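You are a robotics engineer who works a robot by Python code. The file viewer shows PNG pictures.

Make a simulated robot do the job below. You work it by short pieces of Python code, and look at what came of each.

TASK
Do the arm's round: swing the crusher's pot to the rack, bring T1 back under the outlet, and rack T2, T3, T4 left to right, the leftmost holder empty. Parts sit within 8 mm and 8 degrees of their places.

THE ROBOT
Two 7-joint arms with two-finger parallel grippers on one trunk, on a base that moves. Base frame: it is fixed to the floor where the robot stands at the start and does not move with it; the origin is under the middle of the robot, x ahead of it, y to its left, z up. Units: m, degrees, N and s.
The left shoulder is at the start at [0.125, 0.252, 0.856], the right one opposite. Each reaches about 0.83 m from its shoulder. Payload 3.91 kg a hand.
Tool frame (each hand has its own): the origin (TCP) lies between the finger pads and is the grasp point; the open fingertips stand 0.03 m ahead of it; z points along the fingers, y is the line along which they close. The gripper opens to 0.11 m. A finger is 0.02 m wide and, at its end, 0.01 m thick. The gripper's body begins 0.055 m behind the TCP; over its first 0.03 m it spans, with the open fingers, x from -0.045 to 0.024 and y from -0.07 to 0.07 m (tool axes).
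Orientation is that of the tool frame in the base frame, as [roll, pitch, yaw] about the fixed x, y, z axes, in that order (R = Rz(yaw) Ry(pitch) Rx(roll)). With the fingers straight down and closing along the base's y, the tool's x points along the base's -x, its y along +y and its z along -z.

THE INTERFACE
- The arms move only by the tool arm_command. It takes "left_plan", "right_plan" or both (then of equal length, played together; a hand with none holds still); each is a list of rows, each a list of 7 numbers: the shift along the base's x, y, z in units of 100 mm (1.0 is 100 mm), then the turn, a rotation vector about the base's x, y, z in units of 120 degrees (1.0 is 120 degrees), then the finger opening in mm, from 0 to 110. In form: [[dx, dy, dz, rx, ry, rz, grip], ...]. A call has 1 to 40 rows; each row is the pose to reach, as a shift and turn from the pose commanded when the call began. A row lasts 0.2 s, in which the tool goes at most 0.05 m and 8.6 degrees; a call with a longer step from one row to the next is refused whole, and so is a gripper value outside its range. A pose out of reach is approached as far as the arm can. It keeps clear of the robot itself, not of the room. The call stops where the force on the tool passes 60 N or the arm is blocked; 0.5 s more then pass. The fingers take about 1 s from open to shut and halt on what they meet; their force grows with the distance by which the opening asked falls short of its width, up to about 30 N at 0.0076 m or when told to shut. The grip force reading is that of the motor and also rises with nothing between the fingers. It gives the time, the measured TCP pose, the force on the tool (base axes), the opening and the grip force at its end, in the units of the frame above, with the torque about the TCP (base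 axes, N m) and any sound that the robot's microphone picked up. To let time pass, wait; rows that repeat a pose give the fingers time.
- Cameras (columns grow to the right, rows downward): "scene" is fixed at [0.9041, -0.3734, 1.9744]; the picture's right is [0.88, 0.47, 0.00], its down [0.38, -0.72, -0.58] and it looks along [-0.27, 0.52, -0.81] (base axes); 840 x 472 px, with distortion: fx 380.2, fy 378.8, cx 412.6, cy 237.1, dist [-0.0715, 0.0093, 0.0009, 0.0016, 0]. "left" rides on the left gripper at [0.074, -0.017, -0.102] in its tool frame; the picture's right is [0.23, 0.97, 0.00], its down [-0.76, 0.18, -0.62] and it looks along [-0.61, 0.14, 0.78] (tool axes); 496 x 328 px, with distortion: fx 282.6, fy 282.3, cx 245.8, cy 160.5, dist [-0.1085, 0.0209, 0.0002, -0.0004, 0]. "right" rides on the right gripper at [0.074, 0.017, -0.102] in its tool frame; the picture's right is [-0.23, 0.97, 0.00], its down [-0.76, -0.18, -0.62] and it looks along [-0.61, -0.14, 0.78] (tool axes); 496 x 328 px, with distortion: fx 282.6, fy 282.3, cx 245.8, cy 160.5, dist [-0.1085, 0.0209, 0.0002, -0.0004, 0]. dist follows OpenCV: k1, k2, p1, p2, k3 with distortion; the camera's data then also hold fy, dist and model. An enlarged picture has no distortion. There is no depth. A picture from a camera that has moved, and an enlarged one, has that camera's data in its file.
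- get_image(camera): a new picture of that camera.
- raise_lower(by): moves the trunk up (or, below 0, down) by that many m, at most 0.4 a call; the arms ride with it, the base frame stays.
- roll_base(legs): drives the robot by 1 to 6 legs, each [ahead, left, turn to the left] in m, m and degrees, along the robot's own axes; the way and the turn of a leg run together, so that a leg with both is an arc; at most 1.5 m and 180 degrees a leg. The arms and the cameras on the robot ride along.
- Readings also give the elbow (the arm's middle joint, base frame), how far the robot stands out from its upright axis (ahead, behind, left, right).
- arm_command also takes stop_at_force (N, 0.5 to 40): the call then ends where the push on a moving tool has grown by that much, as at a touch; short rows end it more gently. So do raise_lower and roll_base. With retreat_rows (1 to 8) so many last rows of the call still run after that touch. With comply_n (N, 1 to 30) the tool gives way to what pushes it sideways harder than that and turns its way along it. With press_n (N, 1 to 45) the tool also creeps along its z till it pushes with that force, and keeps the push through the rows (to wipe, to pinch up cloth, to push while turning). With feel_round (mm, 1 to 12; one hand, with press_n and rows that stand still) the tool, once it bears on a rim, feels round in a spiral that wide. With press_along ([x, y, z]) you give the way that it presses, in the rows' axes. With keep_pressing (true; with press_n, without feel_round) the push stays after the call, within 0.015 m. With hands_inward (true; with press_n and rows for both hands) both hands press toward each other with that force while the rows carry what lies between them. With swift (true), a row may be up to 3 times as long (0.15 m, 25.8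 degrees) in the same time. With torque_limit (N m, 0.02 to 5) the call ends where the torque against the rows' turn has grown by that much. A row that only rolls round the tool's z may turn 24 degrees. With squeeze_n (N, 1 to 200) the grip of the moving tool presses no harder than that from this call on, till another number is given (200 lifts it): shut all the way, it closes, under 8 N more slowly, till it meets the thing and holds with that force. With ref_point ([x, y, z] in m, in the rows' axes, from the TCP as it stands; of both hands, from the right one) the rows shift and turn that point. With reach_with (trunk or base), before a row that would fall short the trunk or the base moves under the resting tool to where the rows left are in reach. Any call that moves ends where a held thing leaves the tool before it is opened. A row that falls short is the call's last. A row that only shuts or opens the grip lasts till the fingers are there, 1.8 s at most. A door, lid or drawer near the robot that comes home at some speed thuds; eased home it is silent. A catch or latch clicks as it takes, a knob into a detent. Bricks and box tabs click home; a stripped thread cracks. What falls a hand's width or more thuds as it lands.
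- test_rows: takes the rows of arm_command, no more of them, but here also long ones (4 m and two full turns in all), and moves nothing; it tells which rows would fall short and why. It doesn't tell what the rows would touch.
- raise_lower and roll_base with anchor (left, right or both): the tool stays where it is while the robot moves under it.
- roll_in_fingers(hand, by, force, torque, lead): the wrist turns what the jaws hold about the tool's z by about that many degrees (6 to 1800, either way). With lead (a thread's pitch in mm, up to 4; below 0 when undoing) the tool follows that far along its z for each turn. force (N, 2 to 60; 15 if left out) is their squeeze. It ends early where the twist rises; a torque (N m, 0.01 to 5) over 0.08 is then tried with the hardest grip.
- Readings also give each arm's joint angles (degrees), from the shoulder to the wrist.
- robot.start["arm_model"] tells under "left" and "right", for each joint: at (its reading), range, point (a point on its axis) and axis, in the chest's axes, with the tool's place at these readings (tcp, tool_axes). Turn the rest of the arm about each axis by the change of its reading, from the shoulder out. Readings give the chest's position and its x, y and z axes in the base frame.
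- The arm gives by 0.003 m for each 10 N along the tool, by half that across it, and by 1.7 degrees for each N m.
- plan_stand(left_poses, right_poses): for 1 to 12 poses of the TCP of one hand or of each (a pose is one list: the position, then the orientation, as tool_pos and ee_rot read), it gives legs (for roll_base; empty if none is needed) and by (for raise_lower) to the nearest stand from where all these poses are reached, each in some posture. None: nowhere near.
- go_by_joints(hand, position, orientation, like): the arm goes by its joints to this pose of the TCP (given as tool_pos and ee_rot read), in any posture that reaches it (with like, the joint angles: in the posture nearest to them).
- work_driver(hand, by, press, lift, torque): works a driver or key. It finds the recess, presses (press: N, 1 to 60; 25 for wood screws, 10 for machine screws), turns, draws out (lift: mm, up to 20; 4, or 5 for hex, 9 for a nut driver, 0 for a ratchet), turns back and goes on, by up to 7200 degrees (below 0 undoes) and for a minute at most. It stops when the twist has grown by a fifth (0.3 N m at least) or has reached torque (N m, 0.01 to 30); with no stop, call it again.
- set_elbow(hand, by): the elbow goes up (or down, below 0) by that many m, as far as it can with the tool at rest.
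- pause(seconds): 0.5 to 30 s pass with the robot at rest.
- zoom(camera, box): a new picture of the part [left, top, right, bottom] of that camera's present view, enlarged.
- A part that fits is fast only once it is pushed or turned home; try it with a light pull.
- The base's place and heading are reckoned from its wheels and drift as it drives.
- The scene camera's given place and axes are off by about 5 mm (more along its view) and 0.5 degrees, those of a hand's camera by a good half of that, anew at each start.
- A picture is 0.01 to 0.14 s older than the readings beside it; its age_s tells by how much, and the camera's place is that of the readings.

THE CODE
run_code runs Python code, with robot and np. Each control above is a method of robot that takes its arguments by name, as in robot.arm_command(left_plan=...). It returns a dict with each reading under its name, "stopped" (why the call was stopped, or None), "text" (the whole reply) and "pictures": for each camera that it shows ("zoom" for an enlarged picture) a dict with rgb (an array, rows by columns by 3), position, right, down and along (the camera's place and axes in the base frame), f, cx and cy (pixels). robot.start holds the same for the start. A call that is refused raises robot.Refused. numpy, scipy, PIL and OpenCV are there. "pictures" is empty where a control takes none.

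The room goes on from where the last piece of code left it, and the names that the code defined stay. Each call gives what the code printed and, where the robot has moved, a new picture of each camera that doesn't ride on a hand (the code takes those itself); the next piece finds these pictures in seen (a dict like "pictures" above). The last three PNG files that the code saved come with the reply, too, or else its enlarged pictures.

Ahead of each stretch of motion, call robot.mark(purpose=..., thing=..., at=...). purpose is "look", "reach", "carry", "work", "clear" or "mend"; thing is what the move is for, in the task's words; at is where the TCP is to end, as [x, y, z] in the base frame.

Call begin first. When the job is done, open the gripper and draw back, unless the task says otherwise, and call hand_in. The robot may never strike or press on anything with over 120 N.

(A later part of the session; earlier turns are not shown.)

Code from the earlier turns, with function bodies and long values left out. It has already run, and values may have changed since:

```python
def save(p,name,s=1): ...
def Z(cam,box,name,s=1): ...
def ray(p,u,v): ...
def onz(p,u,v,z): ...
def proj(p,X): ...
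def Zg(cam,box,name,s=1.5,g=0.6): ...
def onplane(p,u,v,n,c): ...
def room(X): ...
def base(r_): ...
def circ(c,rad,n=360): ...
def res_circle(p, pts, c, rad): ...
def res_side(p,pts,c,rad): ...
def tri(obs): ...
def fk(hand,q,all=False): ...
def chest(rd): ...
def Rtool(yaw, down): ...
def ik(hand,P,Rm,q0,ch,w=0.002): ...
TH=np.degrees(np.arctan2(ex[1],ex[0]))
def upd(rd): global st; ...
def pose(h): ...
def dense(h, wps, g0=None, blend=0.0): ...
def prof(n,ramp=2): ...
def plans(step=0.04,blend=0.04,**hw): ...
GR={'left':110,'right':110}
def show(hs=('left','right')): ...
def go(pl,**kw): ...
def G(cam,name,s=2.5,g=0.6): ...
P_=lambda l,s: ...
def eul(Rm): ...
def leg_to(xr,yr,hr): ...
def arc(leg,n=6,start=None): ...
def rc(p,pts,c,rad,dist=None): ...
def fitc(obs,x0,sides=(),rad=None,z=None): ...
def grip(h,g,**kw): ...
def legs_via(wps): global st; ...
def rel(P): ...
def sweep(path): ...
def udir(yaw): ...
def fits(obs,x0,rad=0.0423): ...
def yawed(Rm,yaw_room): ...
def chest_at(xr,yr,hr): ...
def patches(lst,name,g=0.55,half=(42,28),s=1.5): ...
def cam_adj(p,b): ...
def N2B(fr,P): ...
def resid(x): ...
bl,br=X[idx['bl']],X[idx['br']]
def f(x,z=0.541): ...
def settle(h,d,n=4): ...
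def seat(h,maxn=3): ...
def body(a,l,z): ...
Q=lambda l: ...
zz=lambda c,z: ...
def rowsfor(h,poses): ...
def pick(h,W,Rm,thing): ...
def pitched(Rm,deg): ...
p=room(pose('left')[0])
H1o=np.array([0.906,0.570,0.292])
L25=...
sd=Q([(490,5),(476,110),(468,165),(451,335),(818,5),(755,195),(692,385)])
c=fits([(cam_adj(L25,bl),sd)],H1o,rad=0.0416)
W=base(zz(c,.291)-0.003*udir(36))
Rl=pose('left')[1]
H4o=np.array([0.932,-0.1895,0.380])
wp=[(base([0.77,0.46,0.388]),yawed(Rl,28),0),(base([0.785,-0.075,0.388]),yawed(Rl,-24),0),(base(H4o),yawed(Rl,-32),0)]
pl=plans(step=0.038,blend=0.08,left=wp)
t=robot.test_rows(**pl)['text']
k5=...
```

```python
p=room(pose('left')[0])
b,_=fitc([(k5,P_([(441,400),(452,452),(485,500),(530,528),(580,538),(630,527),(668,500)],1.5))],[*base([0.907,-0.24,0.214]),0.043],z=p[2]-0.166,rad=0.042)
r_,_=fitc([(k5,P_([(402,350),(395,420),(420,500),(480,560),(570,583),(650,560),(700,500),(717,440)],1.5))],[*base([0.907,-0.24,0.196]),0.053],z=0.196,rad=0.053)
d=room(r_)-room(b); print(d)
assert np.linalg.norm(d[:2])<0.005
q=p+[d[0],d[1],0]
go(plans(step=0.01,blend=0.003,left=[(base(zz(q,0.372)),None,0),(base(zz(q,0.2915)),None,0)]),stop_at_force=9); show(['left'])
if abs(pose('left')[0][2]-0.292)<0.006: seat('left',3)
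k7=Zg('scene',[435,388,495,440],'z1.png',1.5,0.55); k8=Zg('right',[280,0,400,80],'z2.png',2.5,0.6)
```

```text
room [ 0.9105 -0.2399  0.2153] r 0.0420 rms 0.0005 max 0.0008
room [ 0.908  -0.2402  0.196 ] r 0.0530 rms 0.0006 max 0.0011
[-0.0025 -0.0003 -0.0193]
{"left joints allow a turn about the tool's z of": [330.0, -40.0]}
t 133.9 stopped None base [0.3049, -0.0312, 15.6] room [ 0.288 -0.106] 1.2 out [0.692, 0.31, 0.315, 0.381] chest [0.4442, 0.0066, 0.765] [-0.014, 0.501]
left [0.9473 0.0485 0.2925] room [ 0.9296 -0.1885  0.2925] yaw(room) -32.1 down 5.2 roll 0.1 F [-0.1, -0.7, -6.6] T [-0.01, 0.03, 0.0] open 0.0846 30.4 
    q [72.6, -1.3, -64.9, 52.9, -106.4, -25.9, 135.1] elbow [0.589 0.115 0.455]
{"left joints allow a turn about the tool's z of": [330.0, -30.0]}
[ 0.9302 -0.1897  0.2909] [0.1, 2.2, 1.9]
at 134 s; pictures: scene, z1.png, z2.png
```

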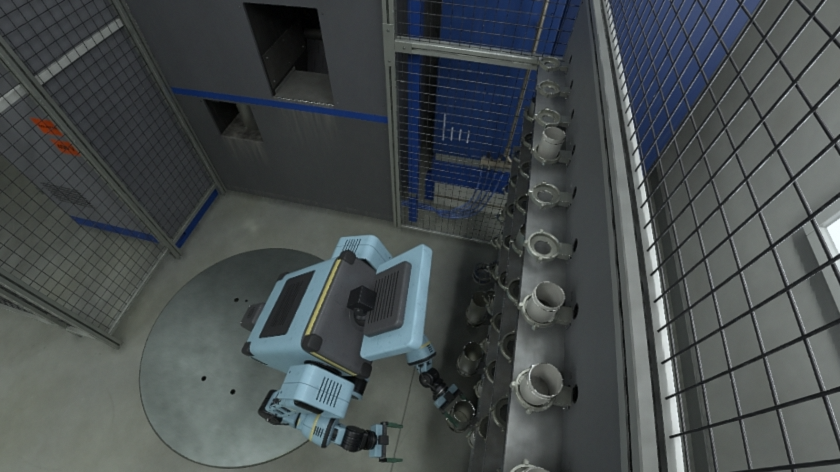

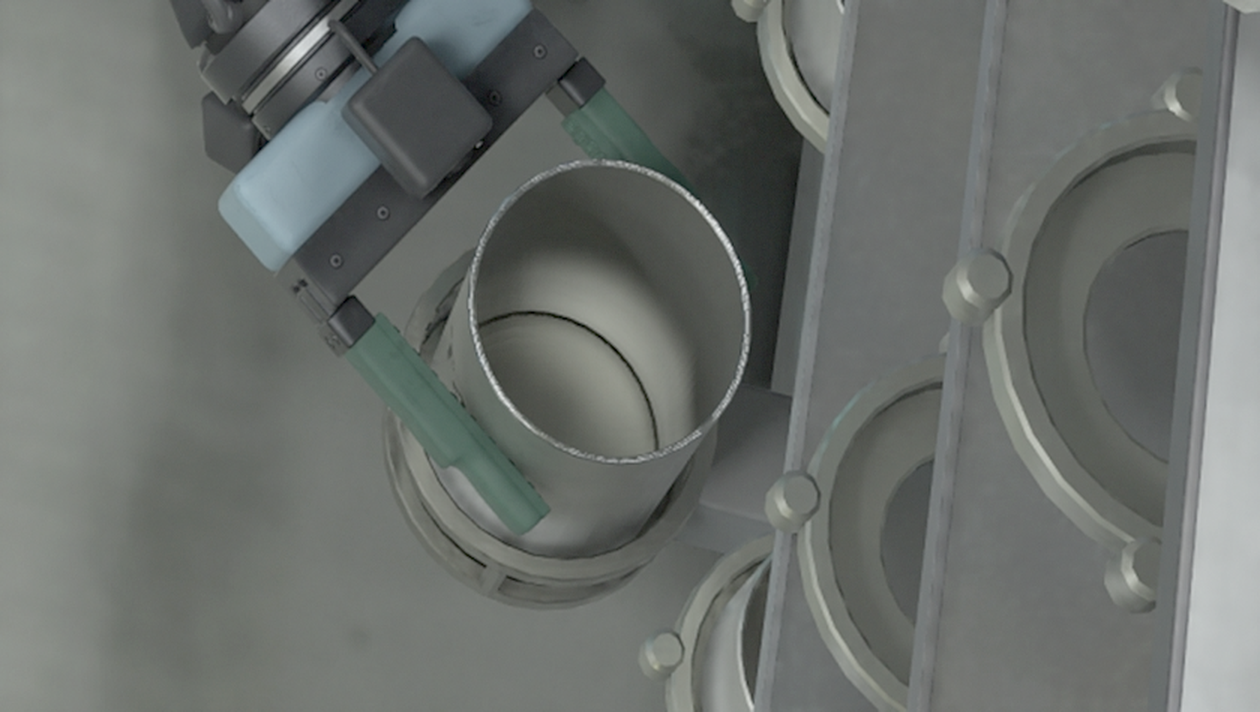

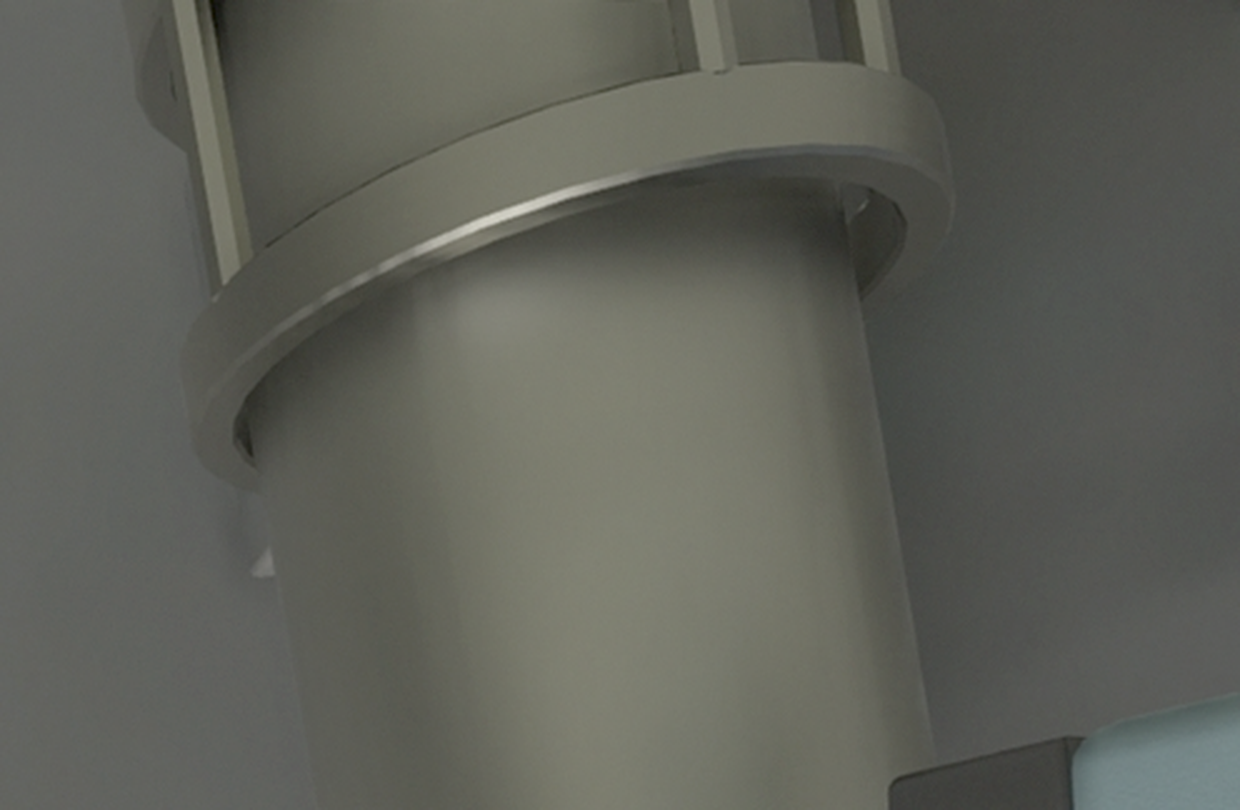

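```python
p=room(pose('left')[0]); W=base([0.72,0.02,0.36])
GR['left']=110
wp=[(base(p-0.14*udir(-32)+[0,0,0.004]),None,110),(W,Rtool(TH-25,20),110)]
t=robot.test_rows(**plans(step=0.035,left=wp))['text']; print(t)
if t.startswith('every'):
    robot.mark(purpose='clear',thing="T4",at=W.tolist())
    grip('left',110); go(plans(step=0.035,left=wp)); show()
    e1=Zg('scene',[400,245,540,440],'z1.png',2,0.55); e2=Zg('scene',[205,92,275,145],'z2.png',1.5,0.5); e3=Zg('scene',[435,388,495,440],'z3.png',1.5,0.55)
```

```text
every row is in reach
{'left_mean force': [0.38, -0.04, -1.14], 'right_mean force': [0.19, 0.07, -0.03], "left joints allow a turn about the tool's z of": [330.0, -30.0]}
{"left joints allow a turn about the tool's z of": [290.0, -220.0]}
t 138.5 stopped None base [0.3049, -0.0312, 15.6] room [ 0.288 -0.106] 1.2 out [0.488, 0.31, 0.531, 0.381] chest [0.4435, 0.0068, 0.7659] [-0.014, 0.5]
left [0.6906 0.1962 0.358 ] room [0.7177 0.0184 0.358 ] yaw(room) -25.1 down 20.2 roll -0.0 F [0.0, 0.3, 1.5] T [0.01, -0.01, 0.0] open 0.1096 0.1 
    q [34.6, 41.2, -51.2, 124.7, -50.3, -35.0, 71.3] elbow [0.393 0.348 0.489]
right [ 0.7755 -0.1872  0.3293] room [ 0.7046 -0.3741  0.3293] yaw(room) 15.7 down 36.0 roll 0.1 F [0.0, 0.0, 0.3] T [0.01, -0.02, -0.01] open 0.1098 0.0 
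    q [5.6, 5.9, 9.1, 128.6, 34.3, -37.0, -29.9] elbow [ 0.252 -0.4    0.487]
at 139 s; pictures: scene, z1.png, z2.png, z3.png
```

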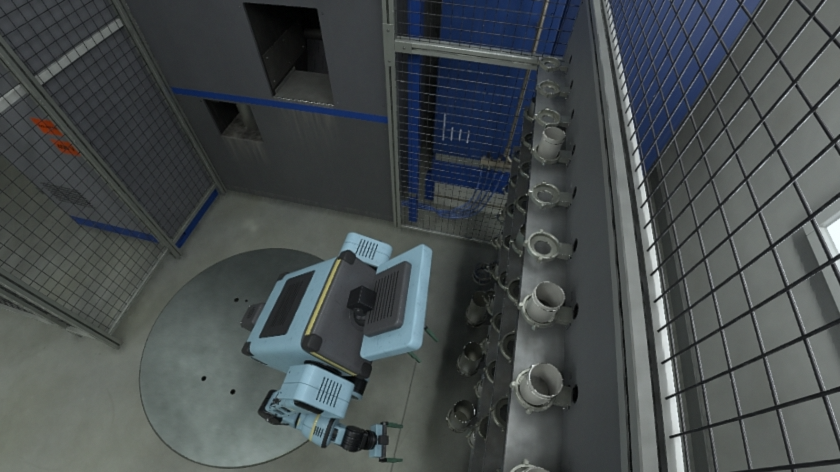

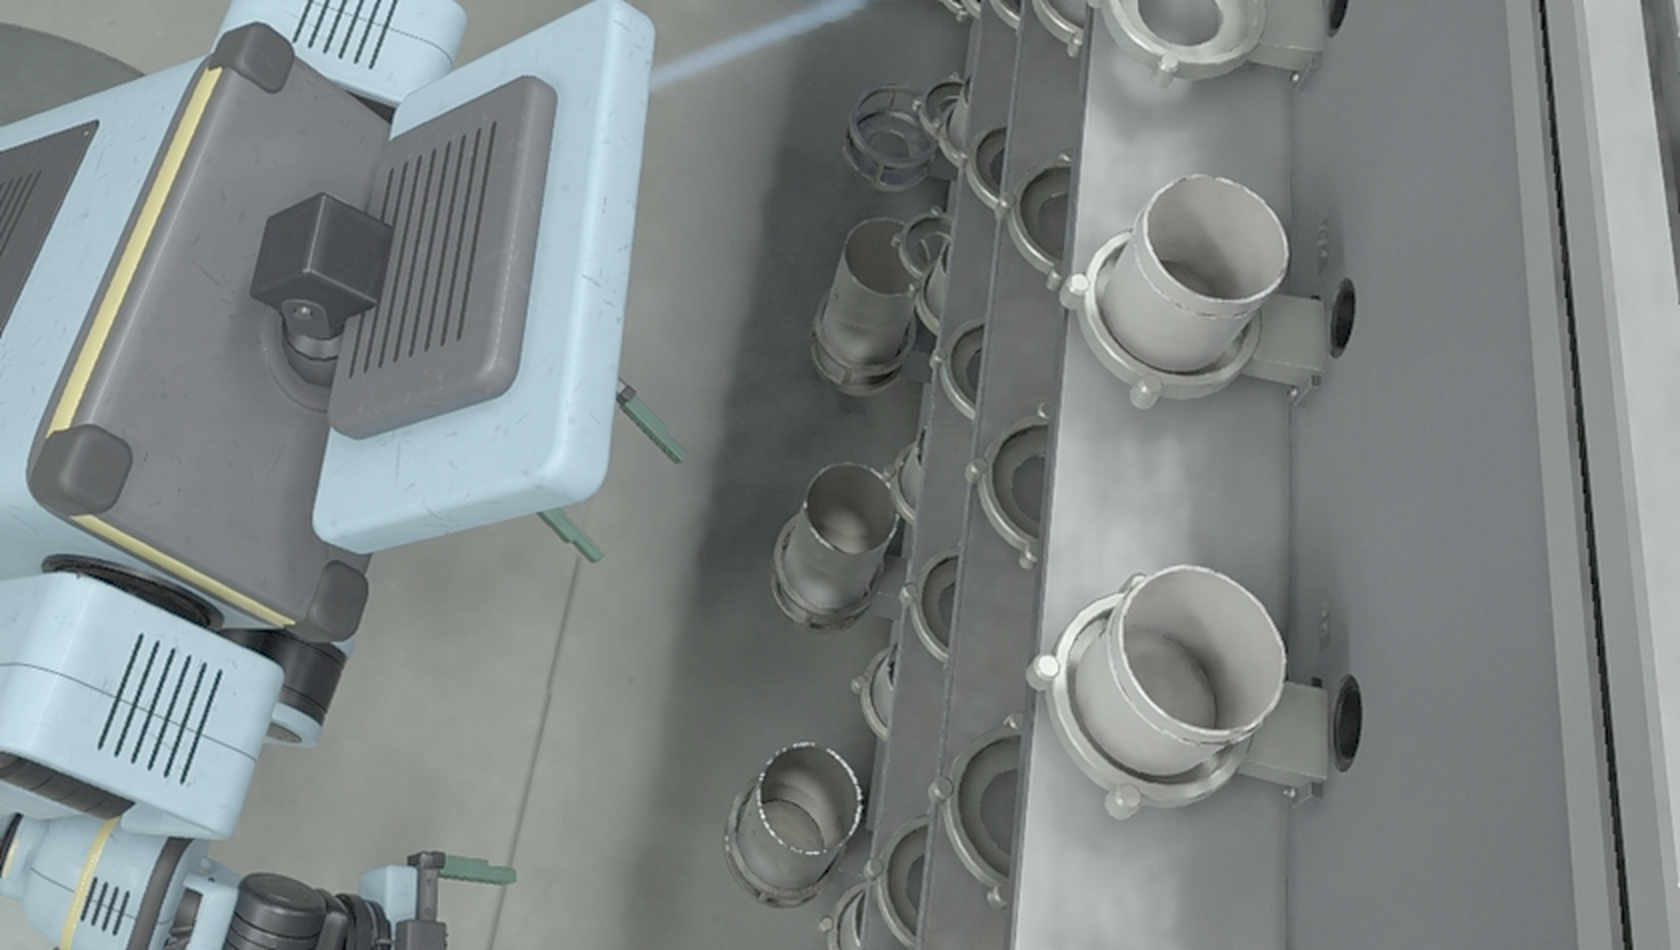

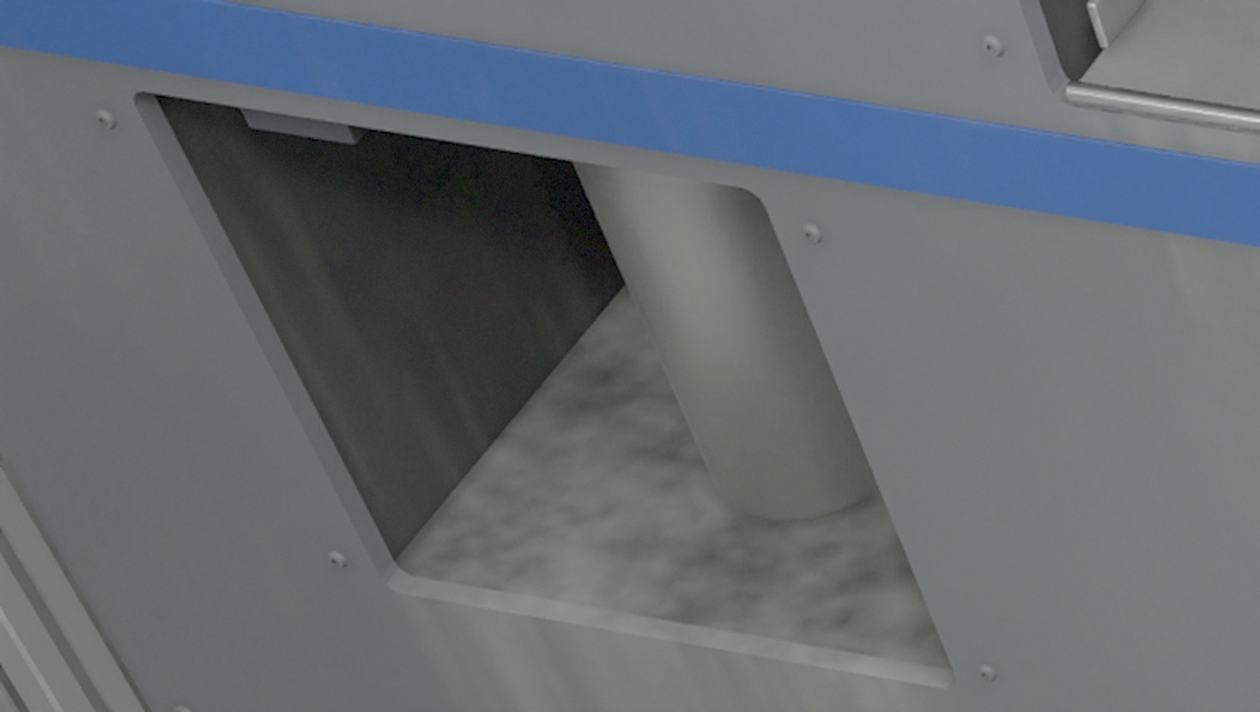

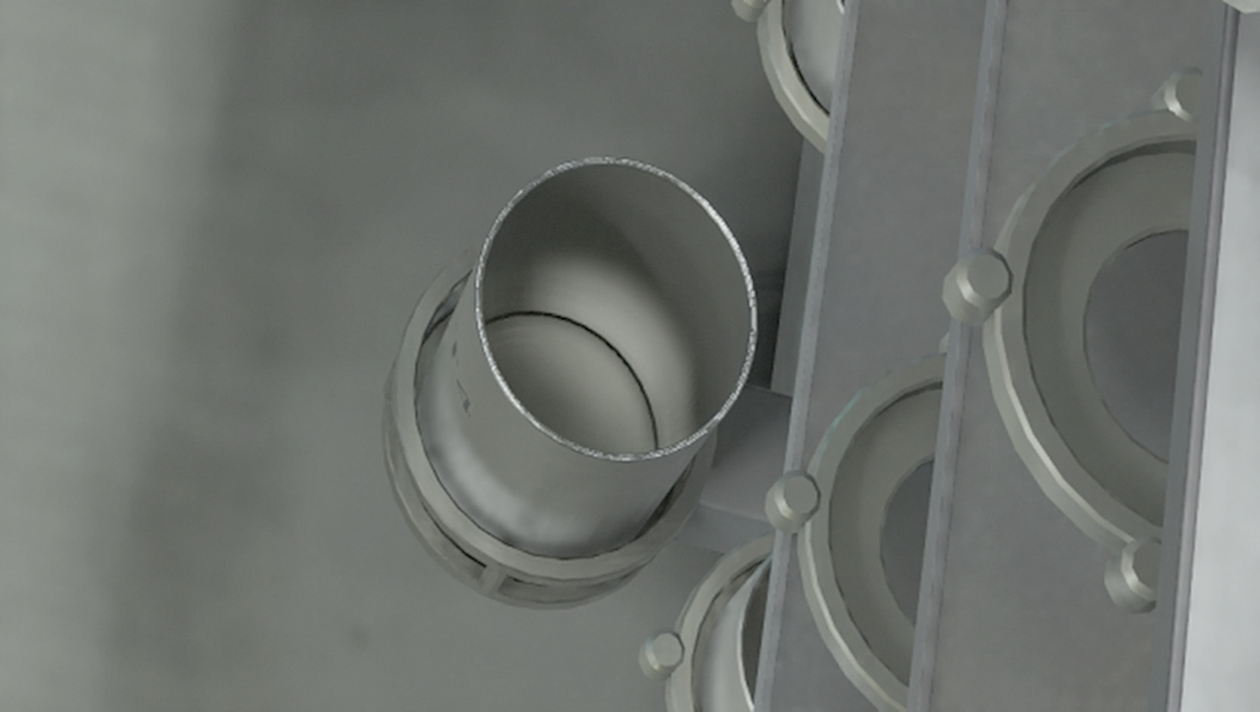

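Request:
hand_in()

```text
Handed in.
```

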